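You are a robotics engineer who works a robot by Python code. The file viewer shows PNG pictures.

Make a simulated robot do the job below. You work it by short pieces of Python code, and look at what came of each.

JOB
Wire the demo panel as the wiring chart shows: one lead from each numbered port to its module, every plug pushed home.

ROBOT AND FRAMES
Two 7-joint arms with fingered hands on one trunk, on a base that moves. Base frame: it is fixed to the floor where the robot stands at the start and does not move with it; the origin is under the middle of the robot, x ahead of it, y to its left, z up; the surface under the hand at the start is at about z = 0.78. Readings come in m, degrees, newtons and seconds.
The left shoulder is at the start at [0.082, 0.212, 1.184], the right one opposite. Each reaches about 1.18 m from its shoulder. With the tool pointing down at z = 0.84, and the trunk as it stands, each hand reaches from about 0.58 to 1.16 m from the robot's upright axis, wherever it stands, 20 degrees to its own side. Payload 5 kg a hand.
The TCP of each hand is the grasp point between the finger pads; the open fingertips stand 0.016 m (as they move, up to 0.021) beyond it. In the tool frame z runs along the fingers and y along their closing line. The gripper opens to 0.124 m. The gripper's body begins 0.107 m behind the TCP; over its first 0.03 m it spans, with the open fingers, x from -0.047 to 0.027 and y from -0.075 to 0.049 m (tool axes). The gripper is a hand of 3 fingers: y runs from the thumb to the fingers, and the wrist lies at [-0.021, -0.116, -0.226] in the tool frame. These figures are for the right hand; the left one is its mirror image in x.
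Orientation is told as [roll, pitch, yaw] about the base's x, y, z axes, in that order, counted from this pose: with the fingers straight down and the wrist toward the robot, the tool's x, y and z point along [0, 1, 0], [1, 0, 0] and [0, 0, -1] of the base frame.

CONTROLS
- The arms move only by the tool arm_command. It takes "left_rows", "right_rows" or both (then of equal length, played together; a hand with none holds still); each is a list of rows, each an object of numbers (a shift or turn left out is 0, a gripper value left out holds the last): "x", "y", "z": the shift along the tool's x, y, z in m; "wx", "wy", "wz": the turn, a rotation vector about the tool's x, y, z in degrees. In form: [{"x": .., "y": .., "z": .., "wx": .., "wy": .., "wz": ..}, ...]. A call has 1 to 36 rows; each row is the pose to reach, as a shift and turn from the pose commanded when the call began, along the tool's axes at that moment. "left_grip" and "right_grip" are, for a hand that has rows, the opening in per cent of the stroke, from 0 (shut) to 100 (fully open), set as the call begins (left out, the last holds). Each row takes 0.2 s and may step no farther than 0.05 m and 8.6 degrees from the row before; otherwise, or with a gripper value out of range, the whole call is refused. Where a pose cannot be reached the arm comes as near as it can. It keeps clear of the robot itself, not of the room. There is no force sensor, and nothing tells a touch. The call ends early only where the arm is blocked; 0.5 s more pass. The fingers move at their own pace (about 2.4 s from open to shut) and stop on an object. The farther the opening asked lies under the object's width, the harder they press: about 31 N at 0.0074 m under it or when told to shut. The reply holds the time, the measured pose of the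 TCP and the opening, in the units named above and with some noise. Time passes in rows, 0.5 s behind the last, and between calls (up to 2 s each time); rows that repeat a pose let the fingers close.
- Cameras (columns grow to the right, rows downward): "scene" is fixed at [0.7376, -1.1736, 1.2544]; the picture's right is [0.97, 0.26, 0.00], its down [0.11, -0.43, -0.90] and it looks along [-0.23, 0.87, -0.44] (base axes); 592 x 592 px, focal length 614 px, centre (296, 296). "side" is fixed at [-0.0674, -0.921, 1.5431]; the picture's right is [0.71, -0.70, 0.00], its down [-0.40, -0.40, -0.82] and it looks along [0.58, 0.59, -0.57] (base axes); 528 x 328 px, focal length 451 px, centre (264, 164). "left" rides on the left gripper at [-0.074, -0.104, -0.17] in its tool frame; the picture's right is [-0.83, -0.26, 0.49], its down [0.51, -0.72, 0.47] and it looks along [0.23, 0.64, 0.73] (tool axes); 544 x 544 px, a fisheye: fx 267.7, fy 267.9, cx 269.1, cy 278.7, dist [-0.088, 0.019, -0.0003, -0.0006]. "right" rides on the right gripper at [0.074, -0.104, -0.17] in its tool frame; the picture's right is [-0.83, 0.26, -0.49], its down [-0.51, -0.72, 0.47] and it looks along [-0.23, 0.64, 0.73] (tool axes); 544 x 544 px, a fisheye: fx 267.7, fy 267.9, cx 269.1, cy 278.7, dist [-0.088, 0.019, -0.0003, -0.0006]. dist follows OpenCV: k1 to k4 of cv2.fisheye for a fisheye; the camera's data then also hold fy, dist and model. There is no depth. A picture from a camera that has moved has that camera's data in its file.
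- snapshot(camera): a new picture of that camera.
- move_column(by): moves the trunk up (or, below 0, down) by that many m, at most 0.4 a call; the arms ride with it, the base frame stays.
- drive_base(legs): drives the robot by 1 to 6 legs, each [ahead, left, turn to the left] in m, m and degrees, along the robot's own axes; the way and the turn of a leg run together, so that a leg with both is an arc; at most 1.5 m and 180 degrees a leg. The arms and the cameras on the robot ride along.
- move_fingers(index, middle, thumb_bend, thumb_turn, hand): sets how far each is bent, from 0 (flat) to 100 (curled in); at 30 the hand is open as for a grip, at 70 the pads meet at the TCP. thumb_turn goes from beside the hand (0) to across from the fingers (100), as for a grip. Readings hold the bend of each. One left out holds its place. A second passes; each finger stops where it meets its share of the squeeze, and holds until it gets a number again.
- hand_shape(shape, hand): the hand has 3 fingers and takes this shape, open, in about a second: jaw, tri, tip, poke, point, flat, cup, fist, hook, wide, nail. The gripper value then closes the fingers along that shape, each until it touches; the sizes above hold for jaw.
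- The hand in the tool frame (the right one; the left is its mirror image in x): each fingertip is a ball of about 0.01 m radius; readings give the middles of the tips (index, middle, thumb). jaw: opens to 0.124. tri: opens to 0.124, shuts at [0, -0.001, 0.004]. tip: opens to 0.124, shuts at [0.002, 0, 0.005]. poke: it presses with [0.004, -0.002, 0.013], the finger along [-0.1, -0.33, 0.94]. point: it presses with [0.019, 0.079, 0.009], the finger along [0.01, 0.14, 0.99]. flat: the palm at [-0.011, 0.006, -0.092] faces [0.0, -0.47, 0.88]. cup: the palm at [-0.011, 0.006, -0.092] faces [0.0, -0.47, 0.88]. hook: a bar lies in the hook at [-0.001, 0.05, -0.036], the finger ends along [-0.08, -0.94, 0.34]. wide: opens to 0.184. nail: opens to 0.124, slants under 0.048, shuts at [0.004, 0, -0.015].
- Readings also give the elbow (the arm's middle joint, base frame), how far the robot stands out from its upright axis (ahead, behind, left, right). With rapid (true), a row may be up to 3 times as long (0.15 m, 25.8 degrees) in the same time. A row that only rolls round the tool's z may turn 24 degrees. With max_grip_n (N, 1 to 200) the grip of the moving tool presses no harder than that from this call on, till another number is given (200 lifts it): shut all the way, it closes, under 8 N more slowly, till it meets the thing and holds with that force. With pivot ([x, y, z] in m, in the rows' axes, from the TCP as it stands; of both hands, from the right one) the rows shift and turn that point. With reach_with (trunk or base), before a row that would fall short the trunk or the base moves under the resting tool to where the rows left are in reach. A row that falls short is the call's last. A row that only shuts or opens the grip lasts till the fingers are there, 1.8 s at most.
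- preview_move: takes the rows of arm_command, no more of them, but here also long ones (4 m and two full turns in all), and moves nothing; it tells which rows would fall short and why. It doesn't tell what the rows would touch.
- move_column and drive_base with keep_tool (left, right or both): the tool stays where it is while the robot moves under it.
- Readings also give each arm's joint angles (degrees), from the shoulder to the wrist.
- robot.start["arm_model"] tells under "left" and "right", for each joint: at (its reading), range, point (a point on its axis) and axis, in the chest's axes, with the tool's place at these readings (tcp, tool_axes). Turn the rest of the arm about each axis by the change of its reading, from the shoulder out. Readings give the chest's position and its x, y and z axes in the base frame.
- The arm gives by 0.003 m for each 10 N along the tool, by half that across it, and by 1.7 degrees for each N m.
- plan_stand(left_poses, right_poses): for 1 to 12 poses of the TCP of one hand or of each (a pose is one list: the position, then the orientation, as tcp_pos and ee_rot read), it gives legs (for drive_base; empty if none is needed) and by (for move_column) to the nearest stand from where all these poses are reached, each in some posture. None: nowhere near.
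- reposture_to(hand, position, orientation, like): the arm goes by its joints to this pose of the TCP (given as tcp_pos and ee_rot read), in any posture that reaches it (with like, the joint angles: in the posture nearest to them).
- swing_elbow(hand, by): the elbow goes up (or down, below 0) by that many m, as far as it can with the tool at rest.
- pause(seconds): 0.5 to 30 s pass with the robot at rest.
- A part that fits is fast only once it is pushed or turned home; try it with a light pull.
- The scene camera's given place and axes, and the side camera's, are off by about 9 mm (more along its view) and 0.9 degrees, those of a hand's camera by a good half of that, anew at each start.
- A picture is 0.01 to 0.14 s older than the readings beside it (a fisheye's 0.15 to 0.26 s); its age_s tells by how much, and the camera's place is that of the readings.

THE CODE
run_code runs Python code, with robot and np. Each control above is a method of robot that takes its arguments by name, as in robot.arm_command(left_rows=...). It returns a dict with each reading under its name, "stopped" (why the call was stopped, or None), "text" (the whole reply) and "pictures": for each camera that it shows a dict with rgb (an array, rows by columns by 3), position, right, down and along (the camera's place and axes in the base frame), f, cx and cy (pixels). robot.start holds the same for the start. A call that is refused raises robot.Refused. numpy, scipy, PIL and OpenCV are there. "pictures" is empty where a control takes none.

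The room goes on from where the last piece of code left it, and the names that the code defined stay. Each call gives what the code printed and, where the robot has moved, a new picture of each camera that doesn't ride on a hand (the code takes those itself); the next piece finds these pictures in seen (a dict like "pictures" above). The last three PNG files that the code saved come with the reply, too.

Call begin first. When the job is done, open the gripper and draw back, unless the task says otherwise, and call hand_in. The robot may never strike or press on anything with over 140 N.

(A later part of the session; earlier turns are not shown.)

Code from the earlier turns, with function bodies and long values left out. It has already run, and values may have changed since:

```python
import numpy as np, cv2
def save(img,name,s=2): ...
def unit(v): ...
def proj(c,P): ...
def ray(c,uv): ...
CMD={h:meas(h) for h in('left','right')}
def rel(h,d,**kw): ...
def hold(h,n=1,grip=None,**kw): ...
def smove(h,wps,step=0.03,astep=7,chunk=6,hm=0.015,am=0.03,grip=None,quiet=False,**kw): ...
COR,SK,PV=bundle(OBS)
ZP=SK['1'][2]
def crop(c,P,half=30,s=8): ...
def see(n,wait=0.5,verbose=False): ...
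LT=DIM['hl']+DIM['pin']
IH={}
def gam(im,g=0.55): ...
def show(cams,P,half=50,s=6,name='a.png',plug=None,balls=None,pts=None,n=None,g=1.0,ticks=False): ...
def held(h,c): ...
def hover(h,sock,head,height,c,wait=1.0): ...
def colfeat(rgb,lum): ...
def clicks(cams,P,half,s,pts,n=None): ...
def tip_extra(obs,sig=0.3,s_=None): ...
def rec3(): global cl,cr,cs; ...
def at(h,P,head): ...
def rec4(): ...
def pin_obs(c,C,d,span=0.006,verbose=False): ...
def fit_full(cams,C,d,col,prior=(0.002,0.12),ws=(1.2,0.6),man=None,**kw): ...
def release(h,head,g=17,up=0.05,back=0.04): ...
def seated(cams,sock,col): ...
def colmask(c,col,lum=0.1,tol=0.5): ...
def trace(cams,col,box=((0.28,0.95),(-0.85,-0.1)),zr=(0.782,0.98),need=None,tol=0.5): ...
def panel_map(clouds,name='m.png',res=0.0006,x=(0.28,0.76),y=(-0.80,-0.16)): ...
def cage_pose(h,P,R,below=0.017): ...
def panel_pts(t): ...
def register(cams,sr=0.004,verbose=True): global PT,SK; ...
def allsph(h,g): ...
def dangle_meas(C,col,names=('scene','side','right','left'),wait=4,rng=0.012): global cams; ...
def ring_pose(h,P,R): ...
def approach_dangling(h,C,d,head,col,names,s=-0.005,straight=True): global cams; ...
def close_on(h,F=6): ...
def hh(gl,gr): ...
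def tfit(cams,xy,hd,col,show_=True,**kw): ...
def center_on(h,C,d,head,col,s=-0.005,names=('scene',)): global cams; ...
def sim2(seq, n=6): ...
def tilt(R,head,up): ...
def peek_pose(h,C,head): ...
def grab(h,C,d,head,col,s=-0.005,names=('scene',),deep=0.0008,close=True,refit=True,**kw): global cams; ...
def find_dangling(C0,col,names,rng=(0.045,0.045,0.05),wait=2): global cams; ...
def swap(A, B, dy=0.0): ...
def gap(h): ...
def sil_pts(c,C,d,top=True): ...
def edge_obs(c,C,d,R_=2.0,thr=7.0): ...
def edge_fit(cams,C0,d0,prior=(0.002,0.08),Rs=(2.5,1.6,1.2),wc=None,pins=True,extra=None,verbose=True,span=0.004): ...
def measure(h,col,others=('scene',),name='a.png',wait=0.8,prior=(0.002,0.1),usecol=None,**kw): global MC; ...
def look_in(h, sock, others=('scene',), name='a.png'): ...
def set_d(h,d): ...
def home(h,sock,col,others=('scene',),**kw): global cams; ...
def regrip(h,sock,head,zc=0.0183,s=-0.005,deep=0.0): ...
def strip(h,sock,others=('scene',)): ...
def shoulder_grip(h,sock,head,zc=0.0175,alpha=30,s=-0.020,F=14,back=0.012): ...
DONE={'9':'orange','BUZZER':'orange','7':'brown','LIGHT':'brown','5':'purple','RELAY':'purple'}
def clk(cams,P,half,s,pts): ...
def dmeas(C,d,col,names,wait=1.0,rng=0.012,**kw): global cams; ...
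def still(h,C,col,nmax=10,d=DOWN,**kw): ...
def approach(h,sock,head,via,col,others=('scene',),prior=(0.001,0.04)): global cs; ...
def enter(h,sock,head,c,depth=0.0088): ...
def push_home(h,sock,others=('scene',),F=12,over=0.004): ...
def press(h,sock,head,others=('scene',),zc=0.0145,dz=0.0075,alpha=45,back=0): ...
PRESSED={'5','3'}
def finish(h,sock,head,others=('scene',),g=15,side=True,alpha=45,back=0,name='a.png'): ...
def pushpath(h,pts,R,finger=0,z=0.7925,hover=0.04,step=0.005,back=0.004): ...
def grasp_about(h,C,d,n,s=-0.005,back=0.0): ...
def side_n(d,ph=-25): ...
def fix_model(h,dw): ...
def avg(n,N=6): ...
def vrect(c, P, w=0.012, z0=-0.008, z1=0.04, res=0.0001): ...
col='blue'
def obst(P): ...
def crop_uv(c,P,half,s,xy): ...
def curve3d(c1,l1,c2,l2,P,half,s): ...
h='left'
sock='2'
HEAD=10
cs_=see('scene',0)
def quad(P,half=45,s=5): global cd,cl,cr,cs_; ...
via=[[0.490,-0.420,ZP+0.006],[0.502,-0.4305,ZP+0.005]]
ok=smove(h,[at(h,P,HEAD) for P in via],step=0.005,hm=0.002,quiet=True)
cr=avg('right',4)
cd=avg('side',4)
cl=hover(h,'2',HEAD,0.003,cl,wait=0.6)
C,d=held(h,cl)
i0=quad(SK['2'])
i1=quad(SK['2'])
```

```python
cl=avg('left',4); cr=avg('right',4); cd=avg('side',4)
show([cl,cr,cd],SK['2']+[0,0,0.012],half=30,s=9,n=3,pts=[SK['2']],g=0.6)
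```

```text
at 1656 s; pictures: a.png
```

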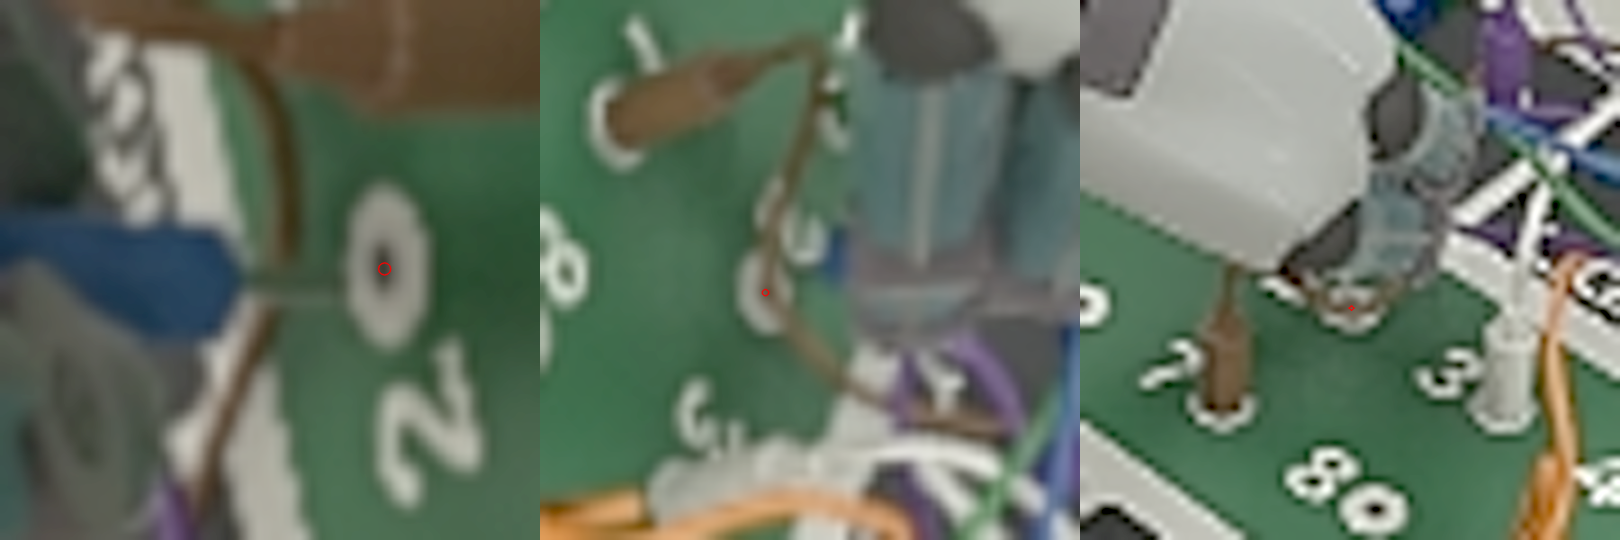

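```python
l1=[(255,70),(276,115),(286,170),(288,230),(278,290),(252,355),(222,425),(203,485)]
l2=[(x-540,y) for x,y in [(818,70),(806,130),(790,185),(773,240),(768,280),(785,320),(815,360),(850,392),(890,412),(950,420),(1000,425)]]
P_=curve3d(cl,l1,cr,l2,SK['2']+[0,0,0.012],30,9); print(((P_[:,:3]-SK['2'])*1000).round(1))
l3=[(x-1080,y) for x,y in [(1295,285),(1315,300),(1340,311),(1365,310),(1385,298),(1400,280)]]
P_=curve3d(cl,l1,cd,l3,SK['2']+[0,0,0.012],30,9); print(np.c_[((P_[:,:3]-SK['2'])*1000).round(1),P_[:,3]*1000])
```

```text
[[-13.4 -15.1  17.1]
 [-11.8 -11.3  14.8]
 [-16.9  -3.6  17.9]
 [-20.7   3.6  21. ]
 [-29.1  12.1  27.8]
 [ 28.4  -1.4   1.3]
 [ 39.3   3.1   1. ]
 [ 46.8   7.9   1.1]]
[[-18.8    -12.5     19.9      0.2016]
 [-11.7    -11.4     14.8      0.0033]
 [-19.8     -2.4     19.5      0.0076]
 [  6.5     -7.1      6.       0.0384]
 [ 14.      -3.9      3.8      1.2336]
 [ 18.2     -0.3      2.8      7.4623]
 [ 22.5      3.5      2.3     14.4944]
 [ 26.1      7.1      1.3     20.1315]]
at 1656 s; pictures: none, as the robot has not moved
```

```python
cl=hover(h,'2',HEAD,0.0025,cl,wait=0.6)
for dv in ([0.012,-0.009,-0.0003],[0.016,-0.012,0.0],[0.006,-0.011,0.0]):
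    rel(h,dv,step=0.004,quiet=True)
i0=quad(SK['2'])
for dv in ([-0.006,0.011,0.001],[-0.016,0.012,0.001],[-0.012,0.009,0.001]):
    rel(h,dv,step=0.004,quiet=True)
i1=quad(SK['2']); save(np.vstack([i0,i1]),'b.png',1); print(gap(h))
cl=avg('left',4); cr=avg('right',4); cd=avg('side',4)
show([cl,cr,cd],SK['2']+[0,0,0.012],half=30,s=9,n=3,pts=[SK['2']],g=0.6)
```

```text
tip-sock [-0.7 -0.2  2.2] d [ 0.    -0.003 -1.   ] w 0.005 nr 8
0.027200000000000002
at 1666 s; pictures: scene, side, b.png, a.png
```

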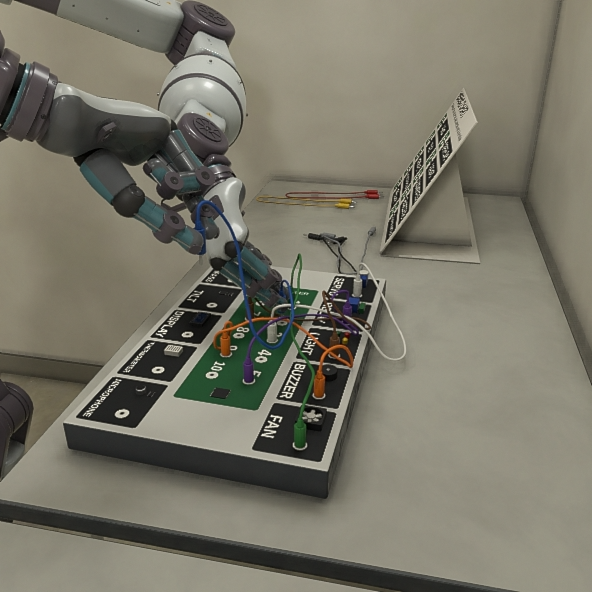

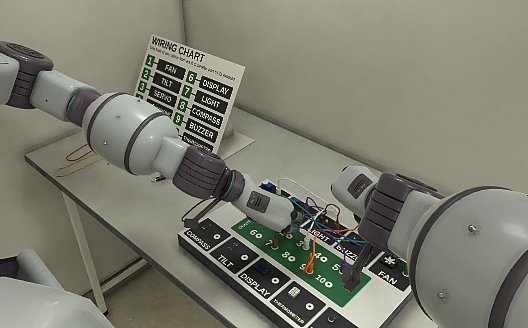

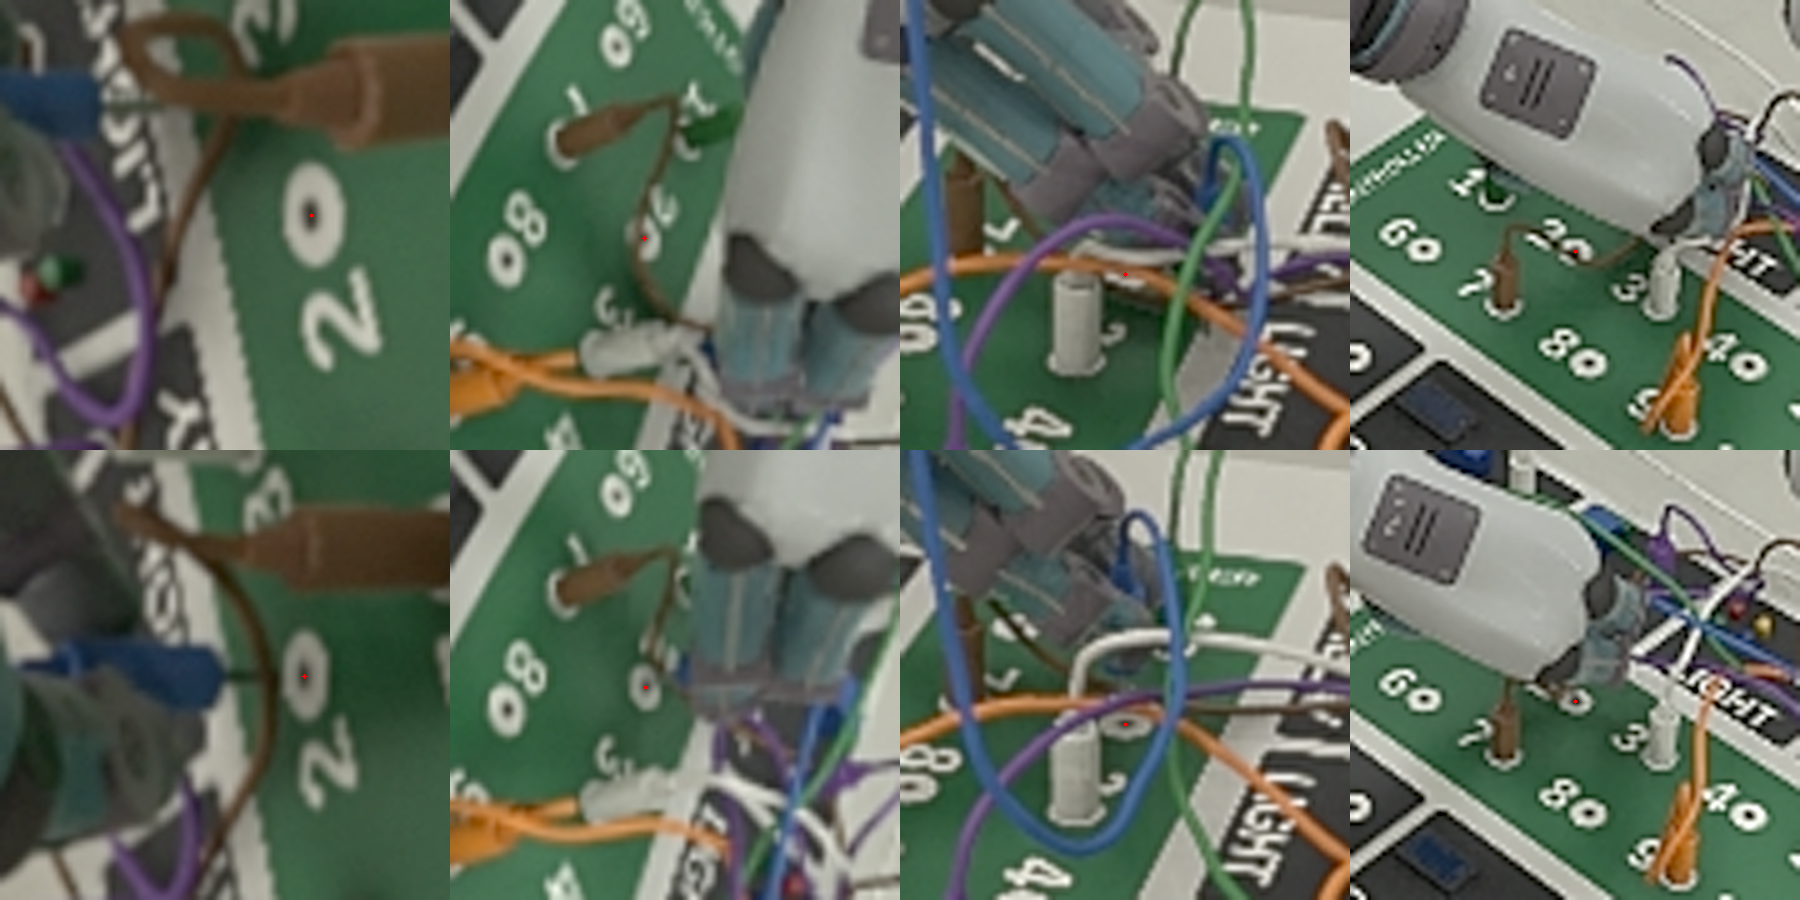

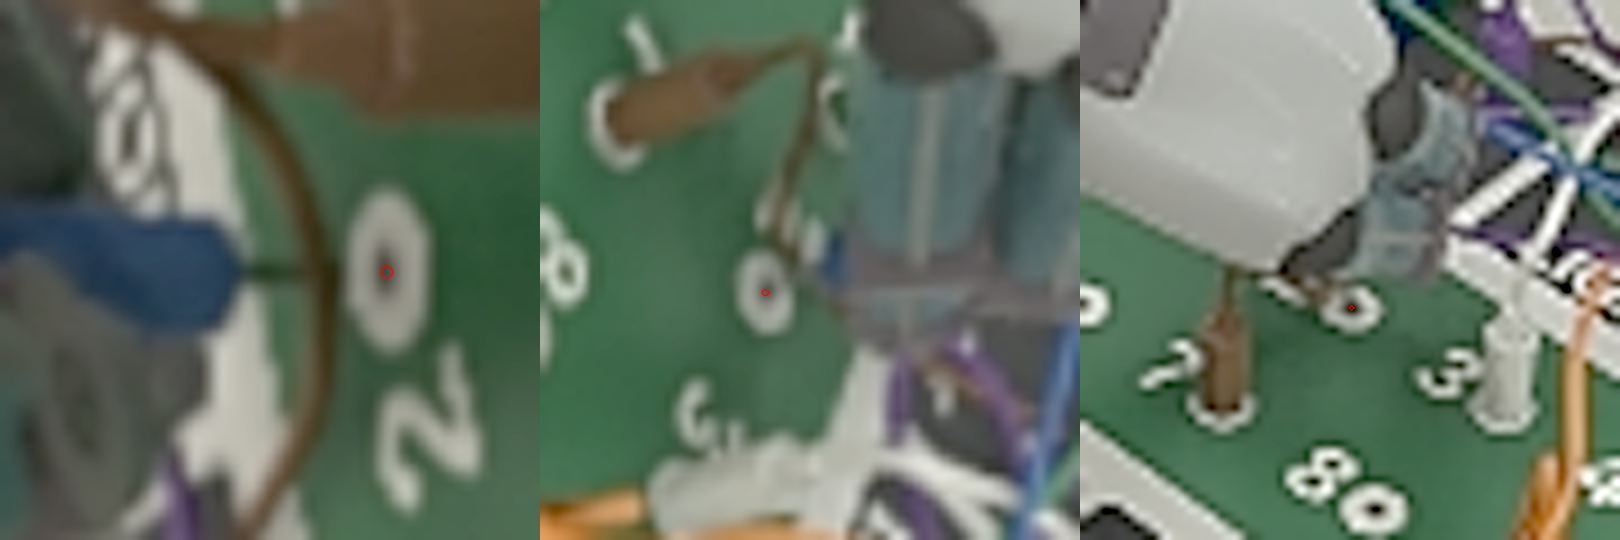

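```python
rel(h,[0.004,-0.006,0.003],step=0.003,quiet=True); rel(h,[0,0,0.011],step=0.004,quiet=True); rel(h,[-0.004,0.008,0.0],step=0.004,quiet=True)
hold(h,2)
cl=avg('left',4); cr=avg('right',4); cd=avg('side',4)
C,d=held(h,cl); print((C+d*LT-SK['2'])*1000)
show([cl,cr,cd],SK['2']+[0,0,0.012],half=30,s=9,n=3,pts=[SK['2']],g=0.6)
```

```text
[-0.8027  2.0457 18.5441]
at 1670 s; pictures: scene, side, a.png
```

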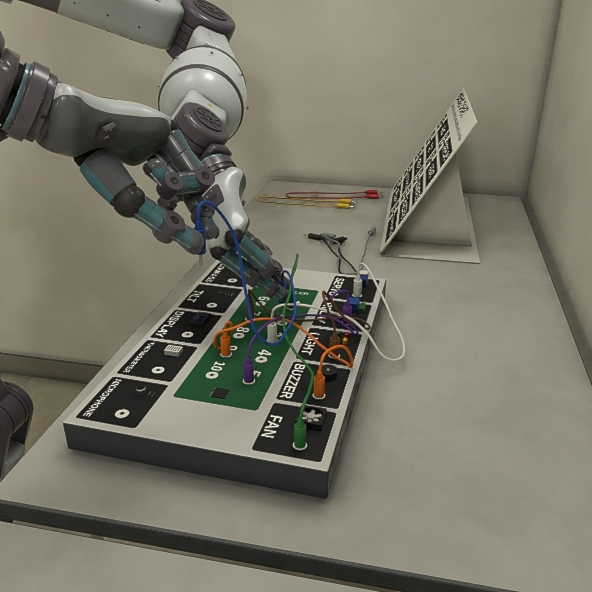

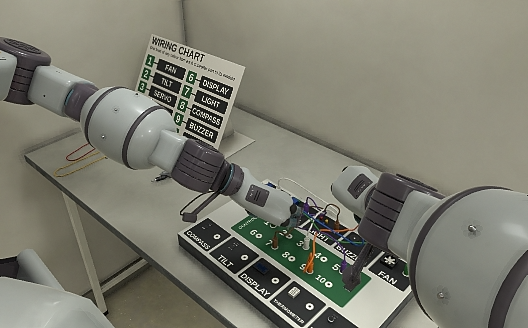

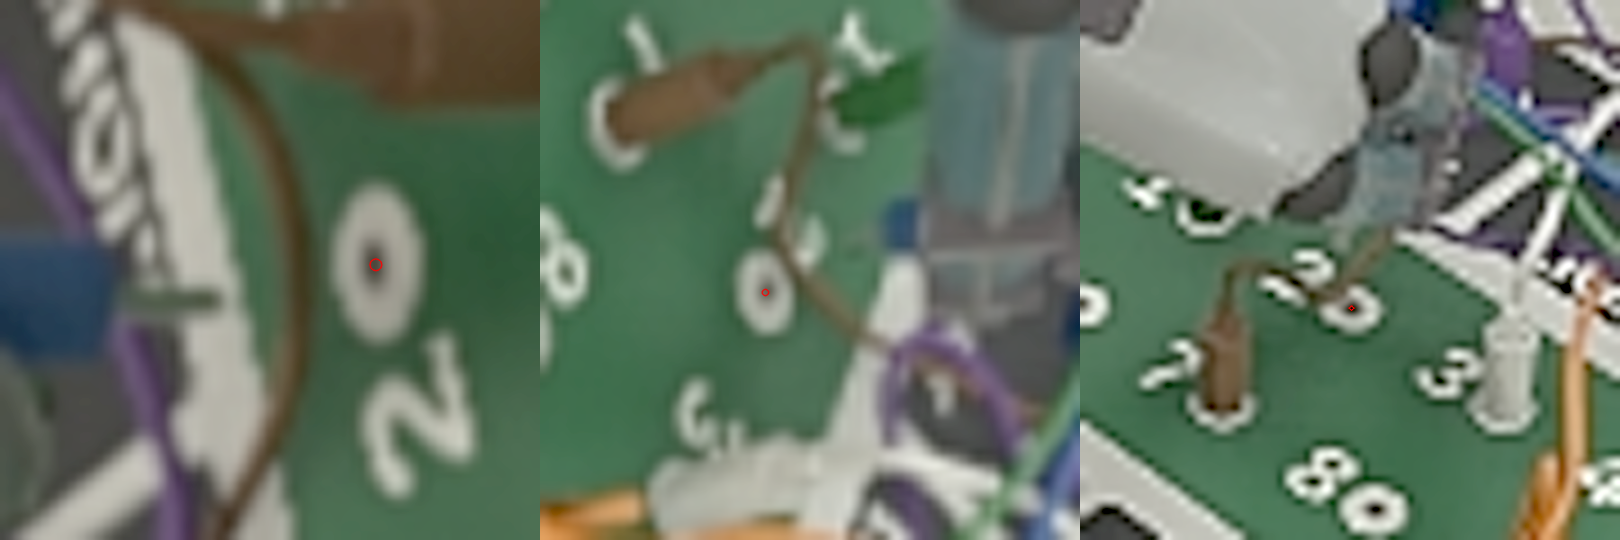

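```python
def goto_tip(h,dv,c,step=0.004):
    C,d=held(h,c); e=np.array(dv)-(C+d*LT-SK[sock]); rel(h,e,step=step,quiet=True); c=see(h,0.5); C,d=held(h,c); print('tip',((C+d*LT-SK[sock])*1000).round(1)); return c
cl=goto_tip(h,[0.002,-0.010,0.018],cl)
cl=goto_tip(h,[0.002,-0.010,0.004],cl)
cl=goto_tip(h,[0.001,-0.006,0.002],cl)
i0=quad(SK['2'])
for dv in ([-0.008,0.022,0.0],[-0.010,0.014,0.0]):
    rel(h,dv,step=0.004,quiet=True)
i1=quad(SK['2'])
for dv in ([0.010,-0.014,0.001],[0.007,-0.016,0.001]):
    rel(h,dv,step=0.004,quiet=True)
i2=quad(SK['2']); save(np.vstack([i0,i1,i2]),'b.png',0.9); print(gap(h))
cl=avg('left',4); cr=avg('right',4); cd=avg('side',4)
show([cl,cr,cd],SK['2']+[0,0,0.012],half=30,s=9,n=3,pts=[SK['2']],g=0.6)
```

```text
tip [  2.6 -10.4  18.4]
tip [  1.7 -10.5   4.1]
tip [ 0.3 -5.6  1.9]
0.027200000000000002
at 1682 s; pictures: scene, side, b.png, a.png
```

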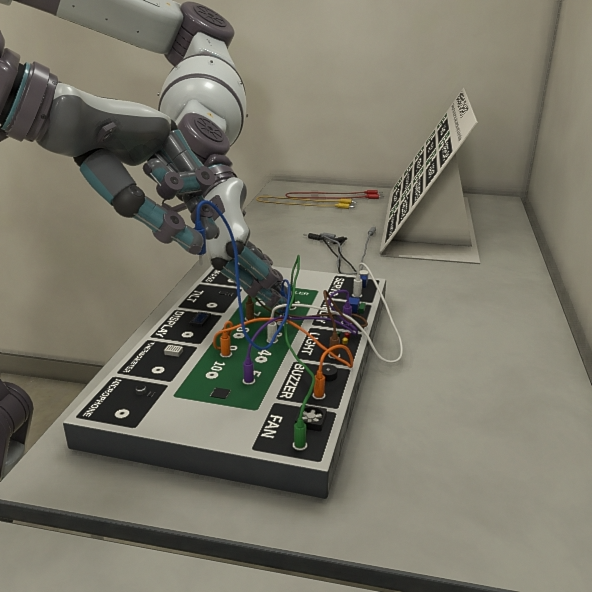

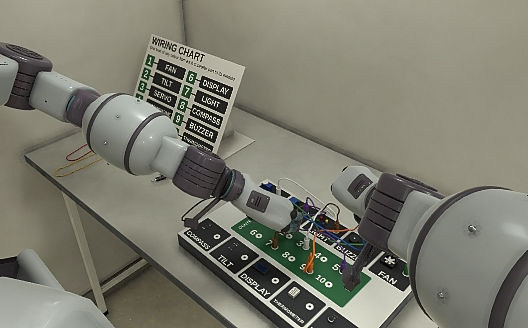

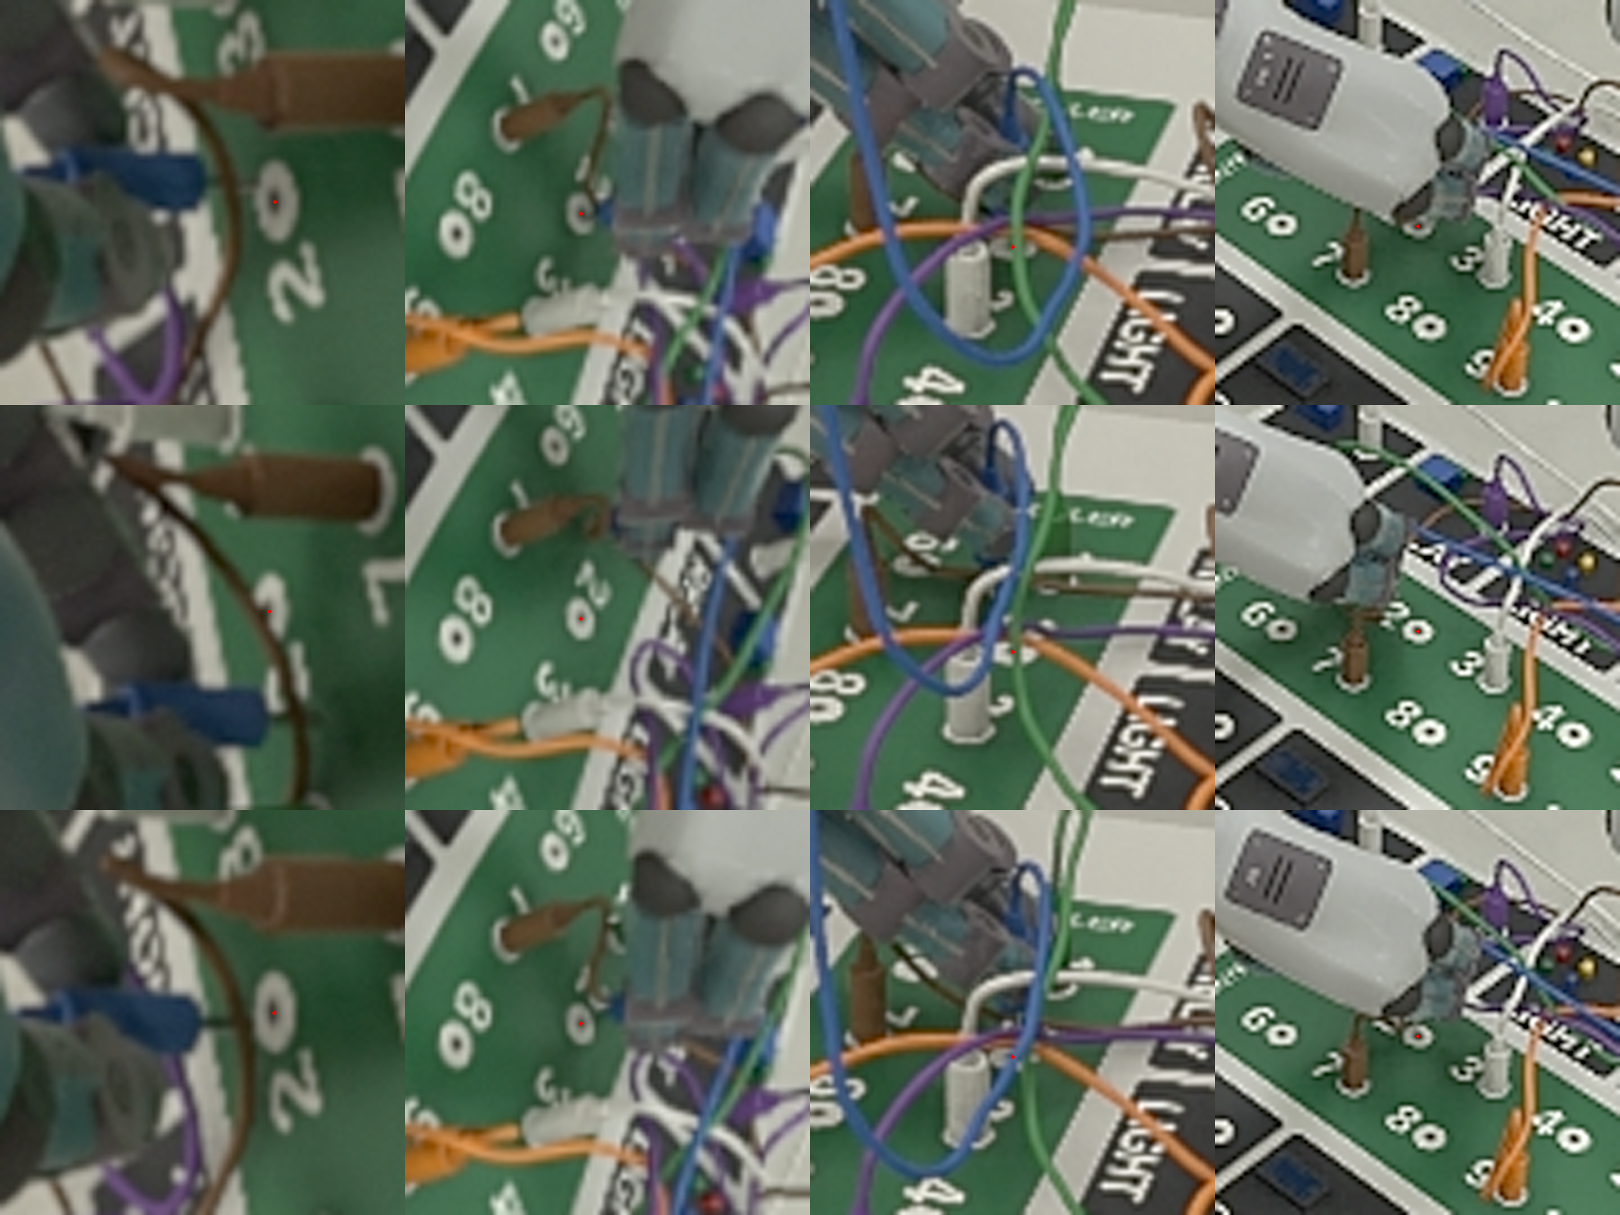

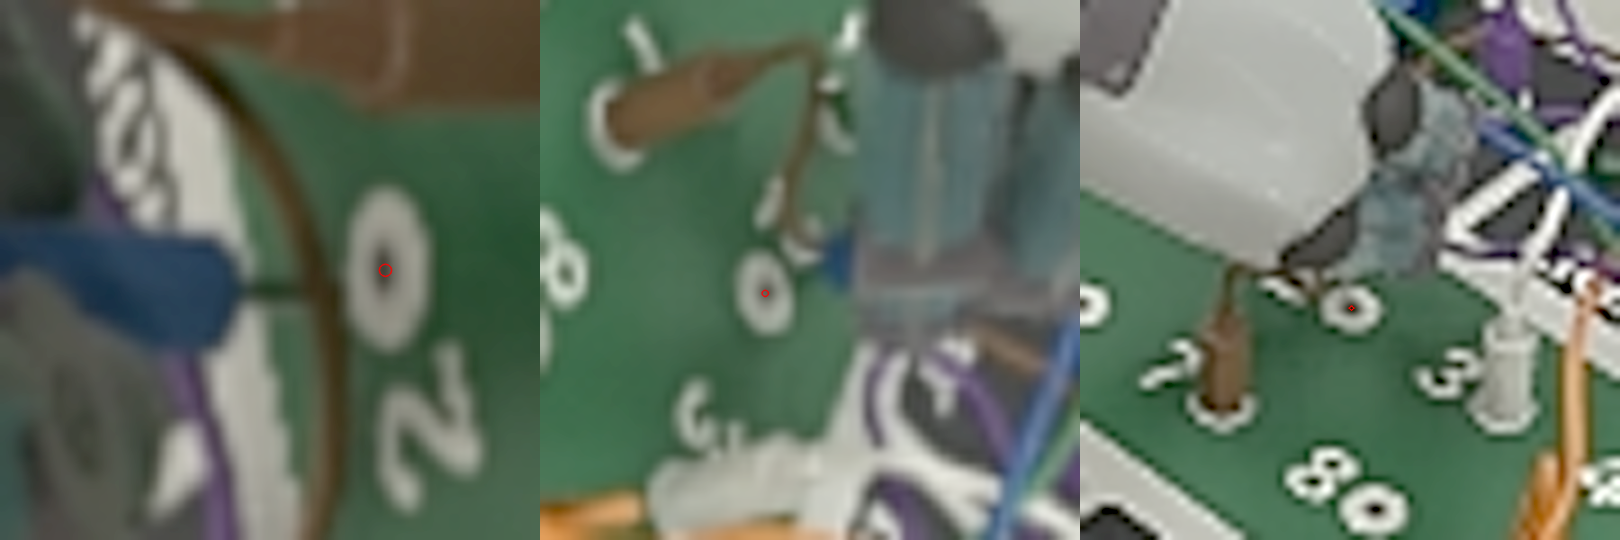

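```python
def curve_all(c1,l1,c2,l2,P,half,s,tol=0.0004):
    def uv(c,l,n):
        im,ff,_=crop(c,P,half,s); o=ff(np.array([[0.,0.]]))[0]; u=(np.array(l,float)-o)/s
        t=np.linspace(0,len(u)-1,n); u=np.c_[np.interp(t,range(len(u)),u[:,0]),np.interp(t,range(len(u)),u[:,1])]
        return np.array([unit(np.ravel(ray(c,a))) for a in u])
    r1=uv(c1,l1,14); r2=uv(c2,l2,200); o1=np.array(c1['position']); o2=np.array(c2['position'])
    for a in r1:
        n=np.cross(a,r2); e=(n@(o2-o1))/np.linalg.norm(n,axis=1); out=[]
        for i in np.where(np.sign(e[1:])!=np.sign(e[:-1]))[0]:
            tt=np.linalg.lstsq(np.c_[a,-r2[i]],o2-o1,rcond=None)[0]; out.append(((o1+a*tt[0]-SK[sock])*1000).round(1).tolist())
        print(out)
l1=[(200,75),(250,140),(295,210),(320,280),(332,350),(333,420),(326,490),(315,535)]
l2=[(x-540,y) for x,y in [(815,70),(808,120),(798,170),(791,210),(795,238),(820,256),(900,297),(985,340),(1040,370)]]
curve_all(cl,l1,cr,l2,SK['2']+[0,0,0.012],30,9)
```

```text
[]
[]
[]
[]
[]
[[-13.6, 3.7, 15.3], [-12.7, 3.4, 14.8]]
[[-16.5, 8.5, 16.6], [-5.9, 4.6, 10.7]]
[[-19.8, 13.1, 18.6], [-2.5, 7.1, 8.9]]
[[-25.1, 18.3, 22.0], [1.4, 9.6, 7.2]]
[[5.4, 12.2, 5.8]]
[[9.2, 14.9, 4.7]]
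[[13.6, 17.6, 3.6]]
[[16.9, 19.4, 3.0]]
[[20.0, 21.1, 2.5]]
at 1682 s; pictures: none, as the robot has not moved
```

```python
others=('right','scene')
measure(h,col,others,name='b.png',usecol=False,prior=(0.001,0.04),Rs=(2.2,1.5,1.2))
cl=hover(h,sock,HEAD,0.002,MC[0],wait=0.6)
cs=look_in(h,sock,('right','side'))
```

```text
edges [('le', 9, 4), ('ri', 0, 0), ('sc', 7, 5)] pins [('le', np.float64(-0.0)), ('ri', np.float64(-0.3)), ('sc', np.float64(0.2)), ('sc', np.float64(-0.2))] moved [0.7 0.  0. ] tip [-4.2  2.3  0.6]
IH (array([-0.0056, -0.0012,  0.0094]), array([-0.7836, -0.1883,  0.5921])) tip change mm [-2.1 -3.1 -3.1] nr [7, 10, None] d [-0.185  0.085 -0.979] gap 0.0272
tip-sock [-0.1 -0.4  2.5] d [ 0.001 -0.    -1.   ] w 0.0049 nr 5
model tip-sock [-0.1 -0.4  2.5] nr 5 gap 0.0272
at 1685 s; pictures: scene, side, b.png, a.png
```

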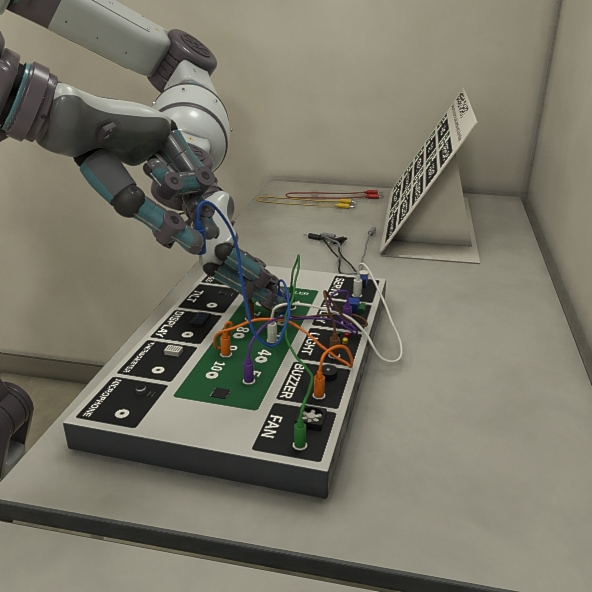

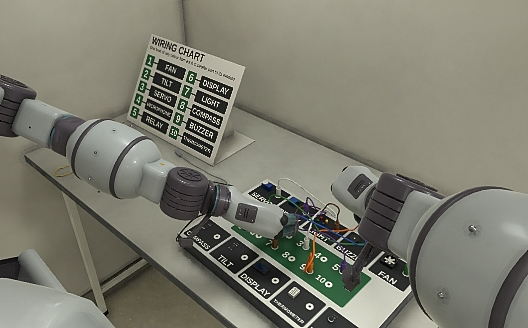

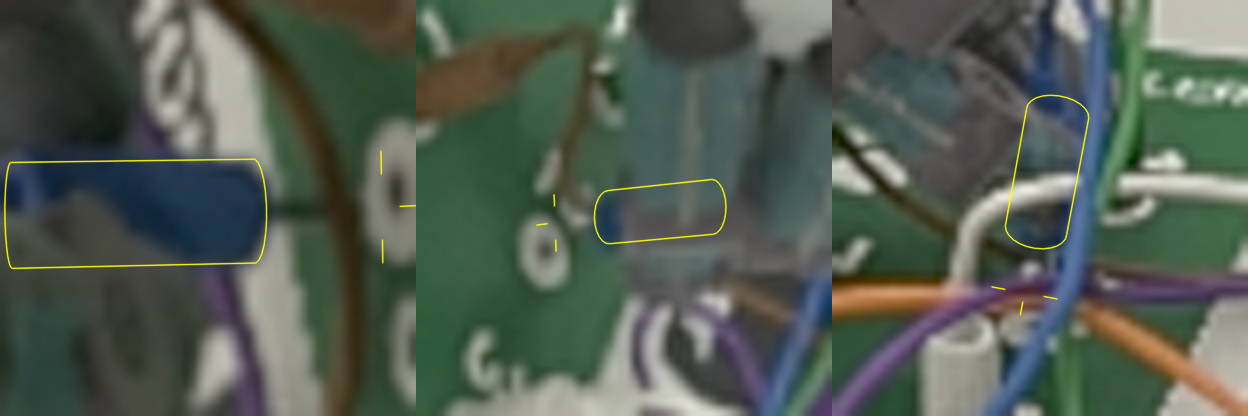

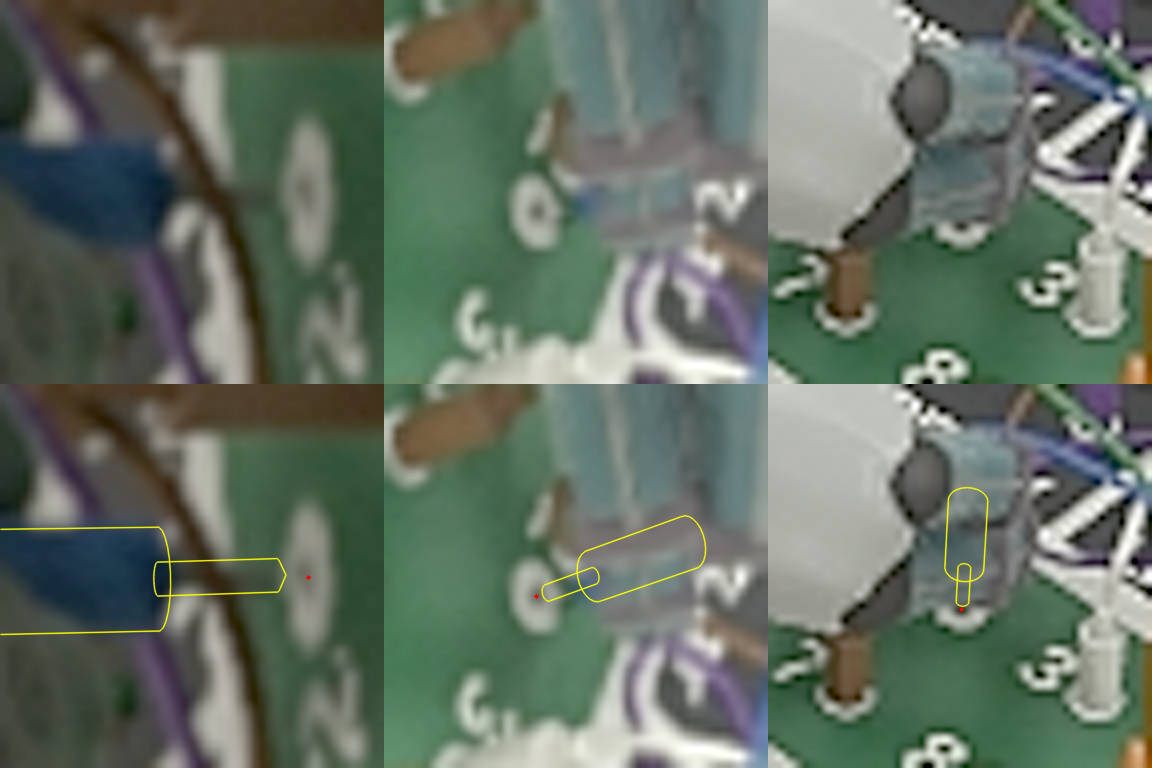

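```python
IH[h]=(np.array([-0.0061,-0.0014,0.0089]),unit(np.array([-0.6853,-0.0664,0.7252])))
cl=see(h,0.3)
cl=hover(h,sock,HEAD,0.005,cl,wait=0.6)
cl=hover(h,sock,HEAD,0.002,cl,wait=0.6)
cs=look_in(h,sock,('right','side'))
save(np.hstack([vrect(avg('scene',3),SK[s]) for s in ['7','3','9']]),'b.png',1)
```

```text
Traceback (most recent call last):
  File "code242", line 2, in <module>
    cl=see(h,0.3)
  File "code45", line 17, in see
    c=cal(look(n,wait),verbose=verbose)
          ~~~~^^^^^^^^
  File "code12", line 37, in look
    if wait: upd(robot.pause(seconds=wait))
                 ~~~~~~~~~~~^^^^^^^^^^^^^^
Refused: 0.3 is not a number from 0.5 to 30
at 1685 s; pictures: none, as the robot has not moved
```

```python
cl=see(h,0.5)
cl=hover(h,sock,HEAD,0.005,cl,wait=0.6)
cl=hover(h,sock,HEAD,0.002,cl,wait=0.6)
cs=look_in(h,sock,('right','side'))
k_=avg('scene',3)
save(np.hstack([vrect(k_,SK[s]) for s in ['7','3','9','5','FAN']]),'b.png',1)
```

```text
tip-sock [0.9 0.  3.8] d [ 0.003  0.002 -1.   ] w 0.0049 nr 8
tip-sock [-0.9 -0.8  2.5] d [-0.006 -0.    -1.   ] w 0.0049 nr 8
model tip-sock [-0.8 -0.7  2.5] nr 9 gap 0.0272
at 1689 s; pictures: scene, side, a.png, b.png
```

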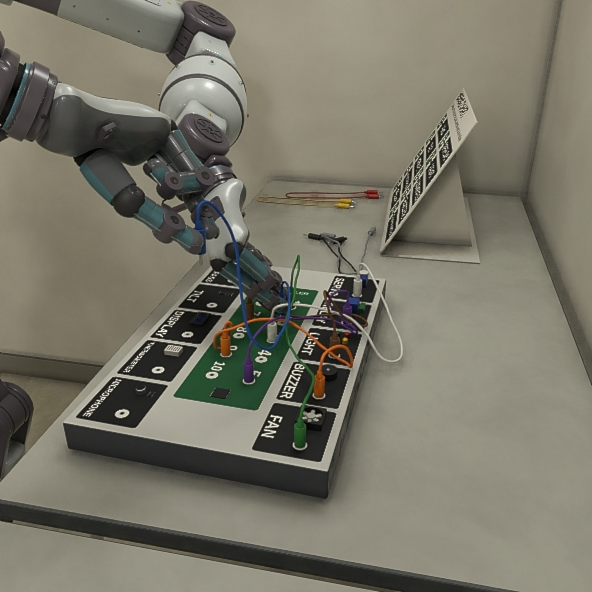

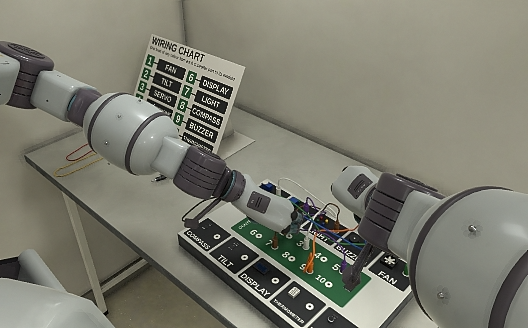

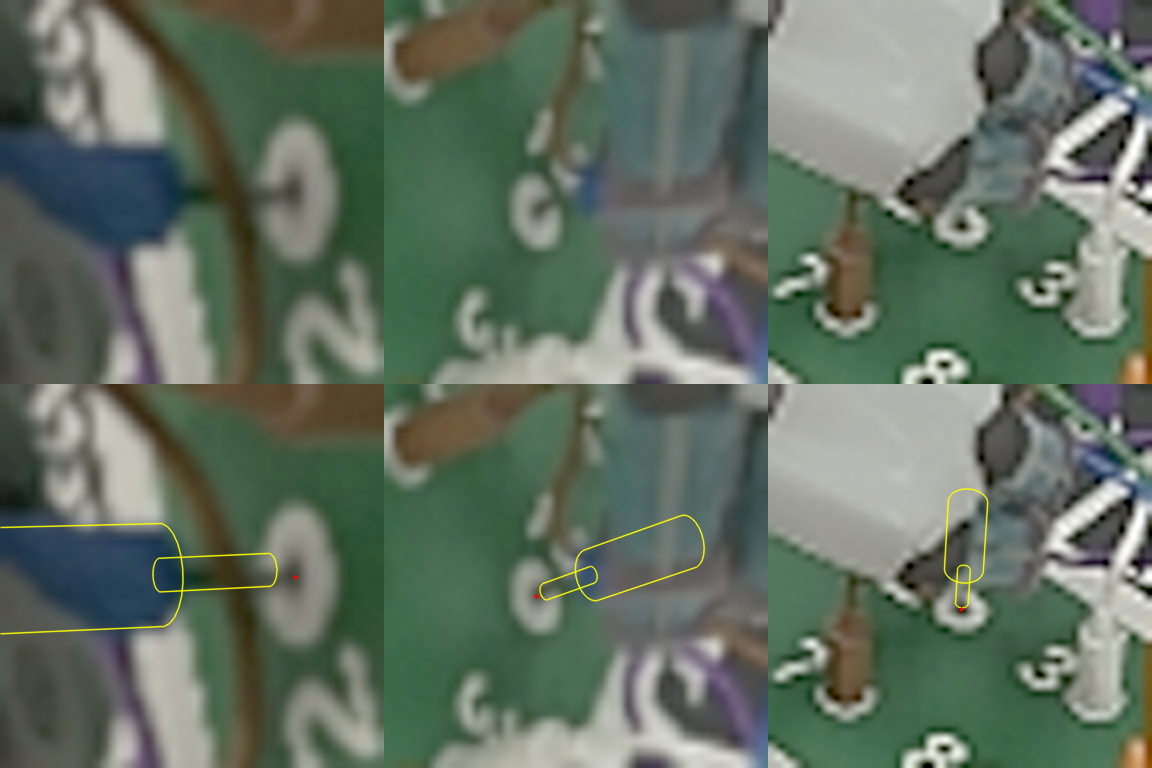

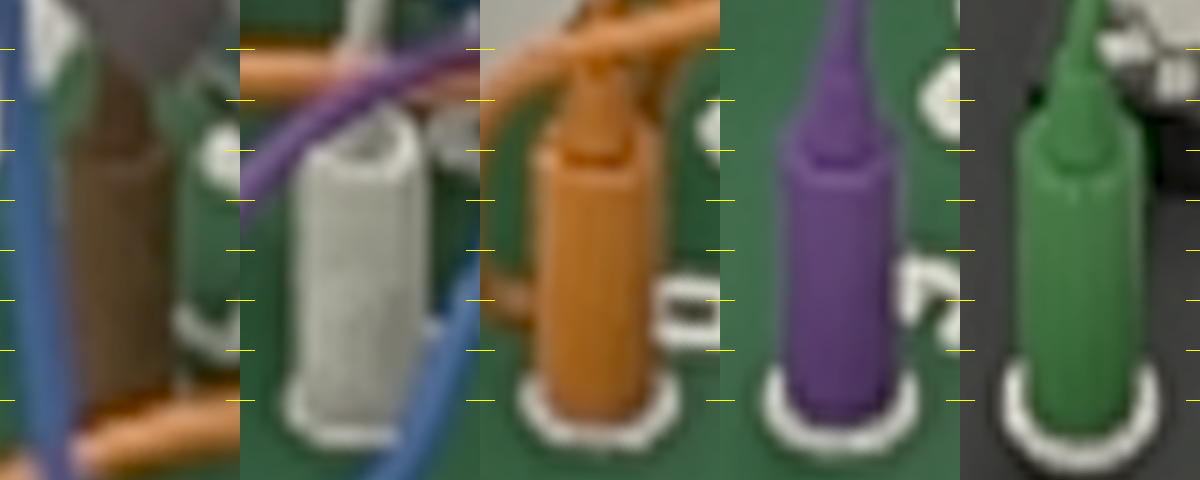

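```python
fix_model(h,np.array([0.0003,0.0006,0]))
enter(h,sock,HEAD,cs[0]); cs=look_in(h,sock,('right','side'))
```

```text
model tip-sock [-0.6  0.4 -7.5] nr 6 gap 0.0272
at 1691 s; pictures: scene, side, a.png
```

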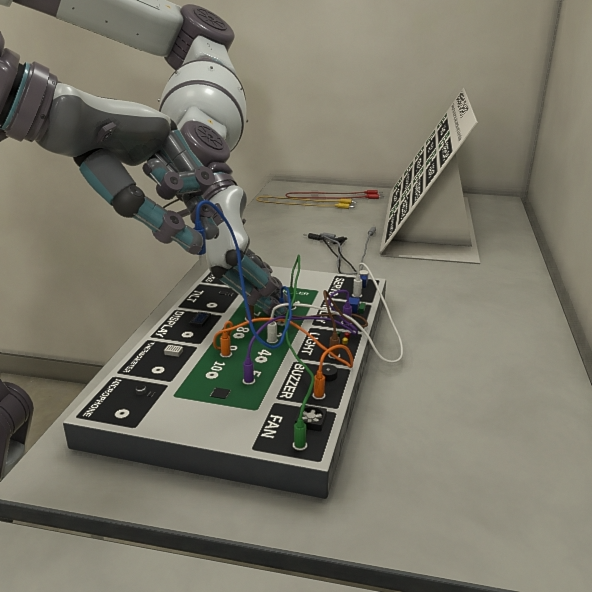

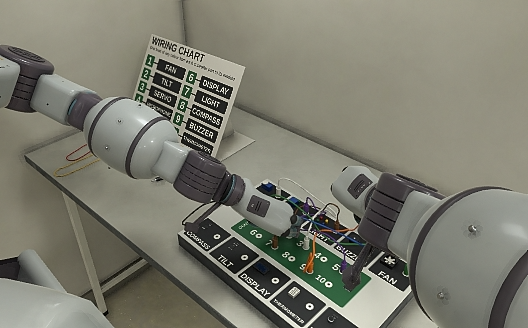

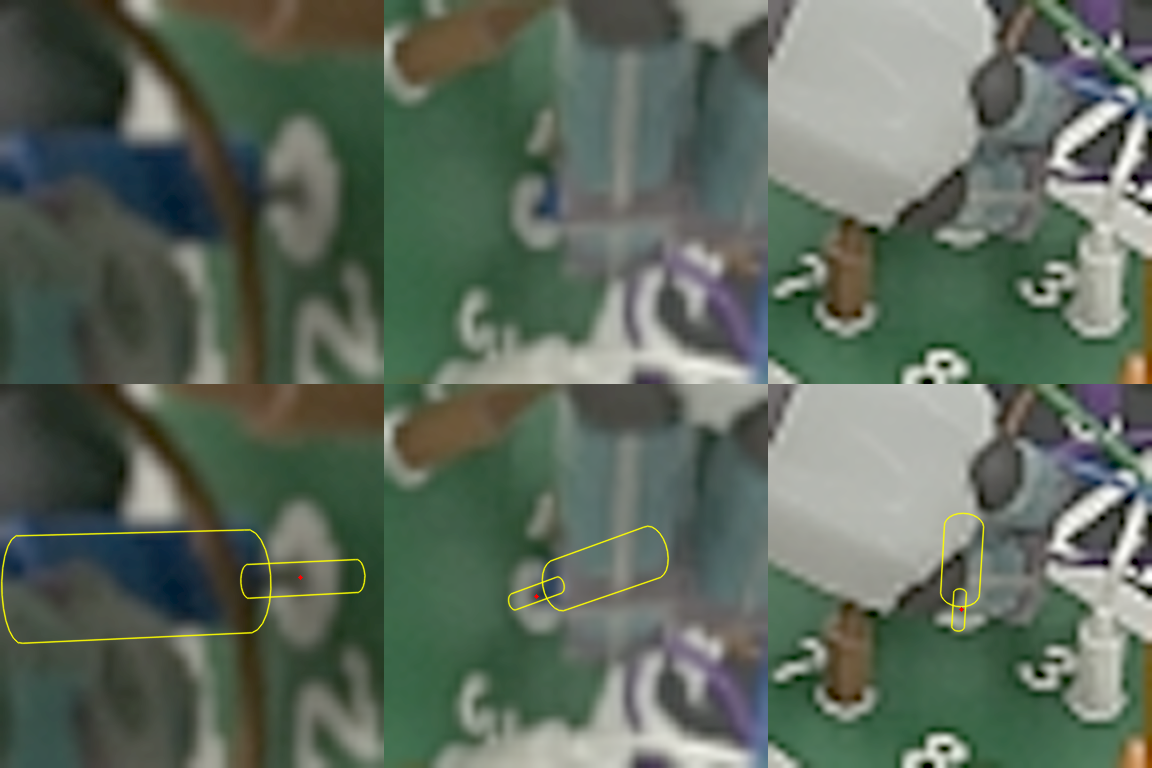

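```python
finish(h,sock,HEAD,others=('right',))
```

```text
model tip [  0.4   0.5 -14.3] cmd-meas z 0.3 [-0.0014  0.0191  0.0047 -0.0009 -0.0215  0.0045]
shoulder err [-0.4 -0.1  0.8] 6
gap 0.0242
model tip [ -0.1  -0.1 -11.2] cmd-meas z 0.5 [-0.0039  0.0125  0.0035  0.0009 -0.0117  0.0025]
  pushed 6.0 lag 2.3
  pushed 8.5 lag 4.0
model tip [ -1.1  -0.9 -16.9] cmd-meas z -2.3 [-0.0033  0.0131  0.0051  0.0009 -0.0122  0.0026]
model tip [ -0.1  -0.3 -14.8] cmd-meas z 0.6 [-0.002   0.0186  0.0065  0.0002 -0.0197  0.0037]
at 1708 s; pictures: scene, side, a.png
```

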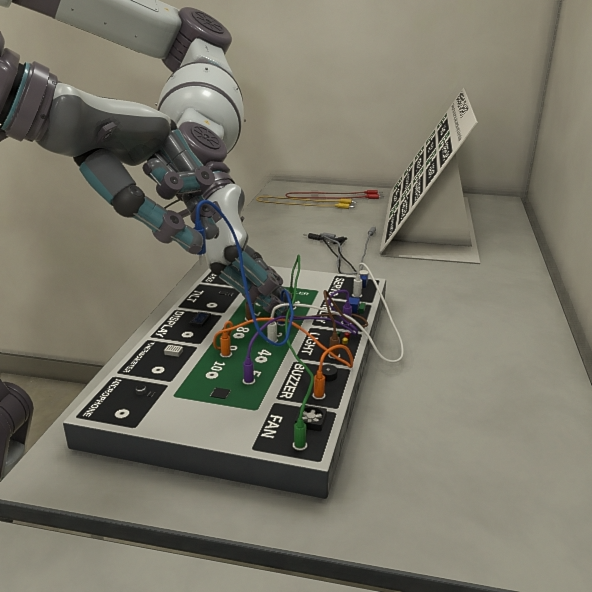

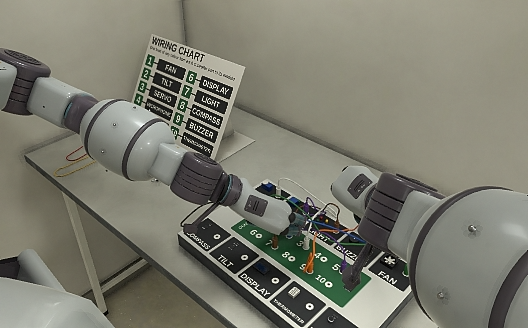

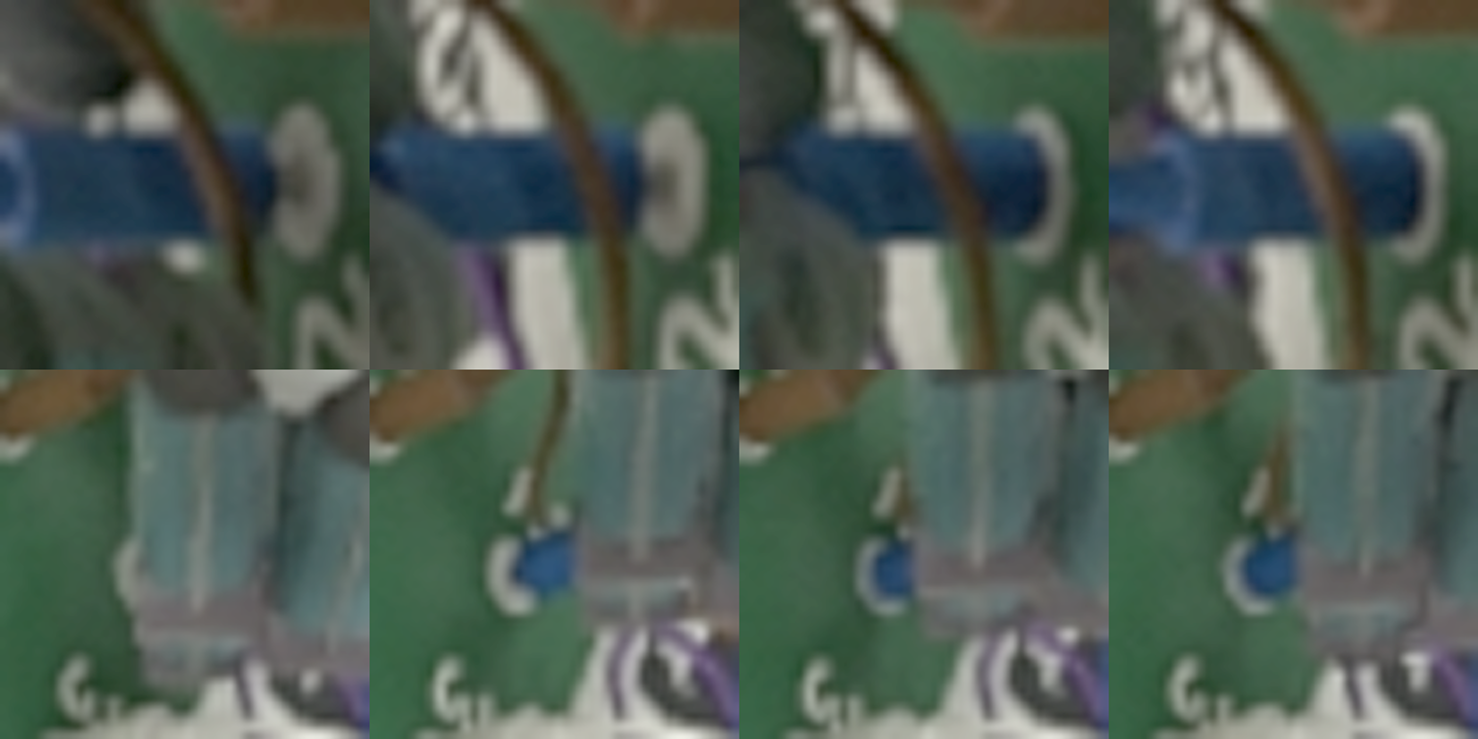

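```python
DONE['2']='blue'
def pressed(s):
    try: PRESSED.add(s)
    except AttributeError: PRESSED.append(s)
pressed('2')
release(h,HEAD,g=15,up=0.045,back=0.04)
p,R=CMD[h]
ok=smove(h,[(p+[-0.03,0.01,0.04],R),(np.array([0.42,-0.22,0.96]),R)],step=0.015,quiet=True); print(ok)
cl=see('left',0.6); save(cl['rgb'],'b.png',2)
```

```text
True
at 1716 s; pictures: scene, side, b.png
```

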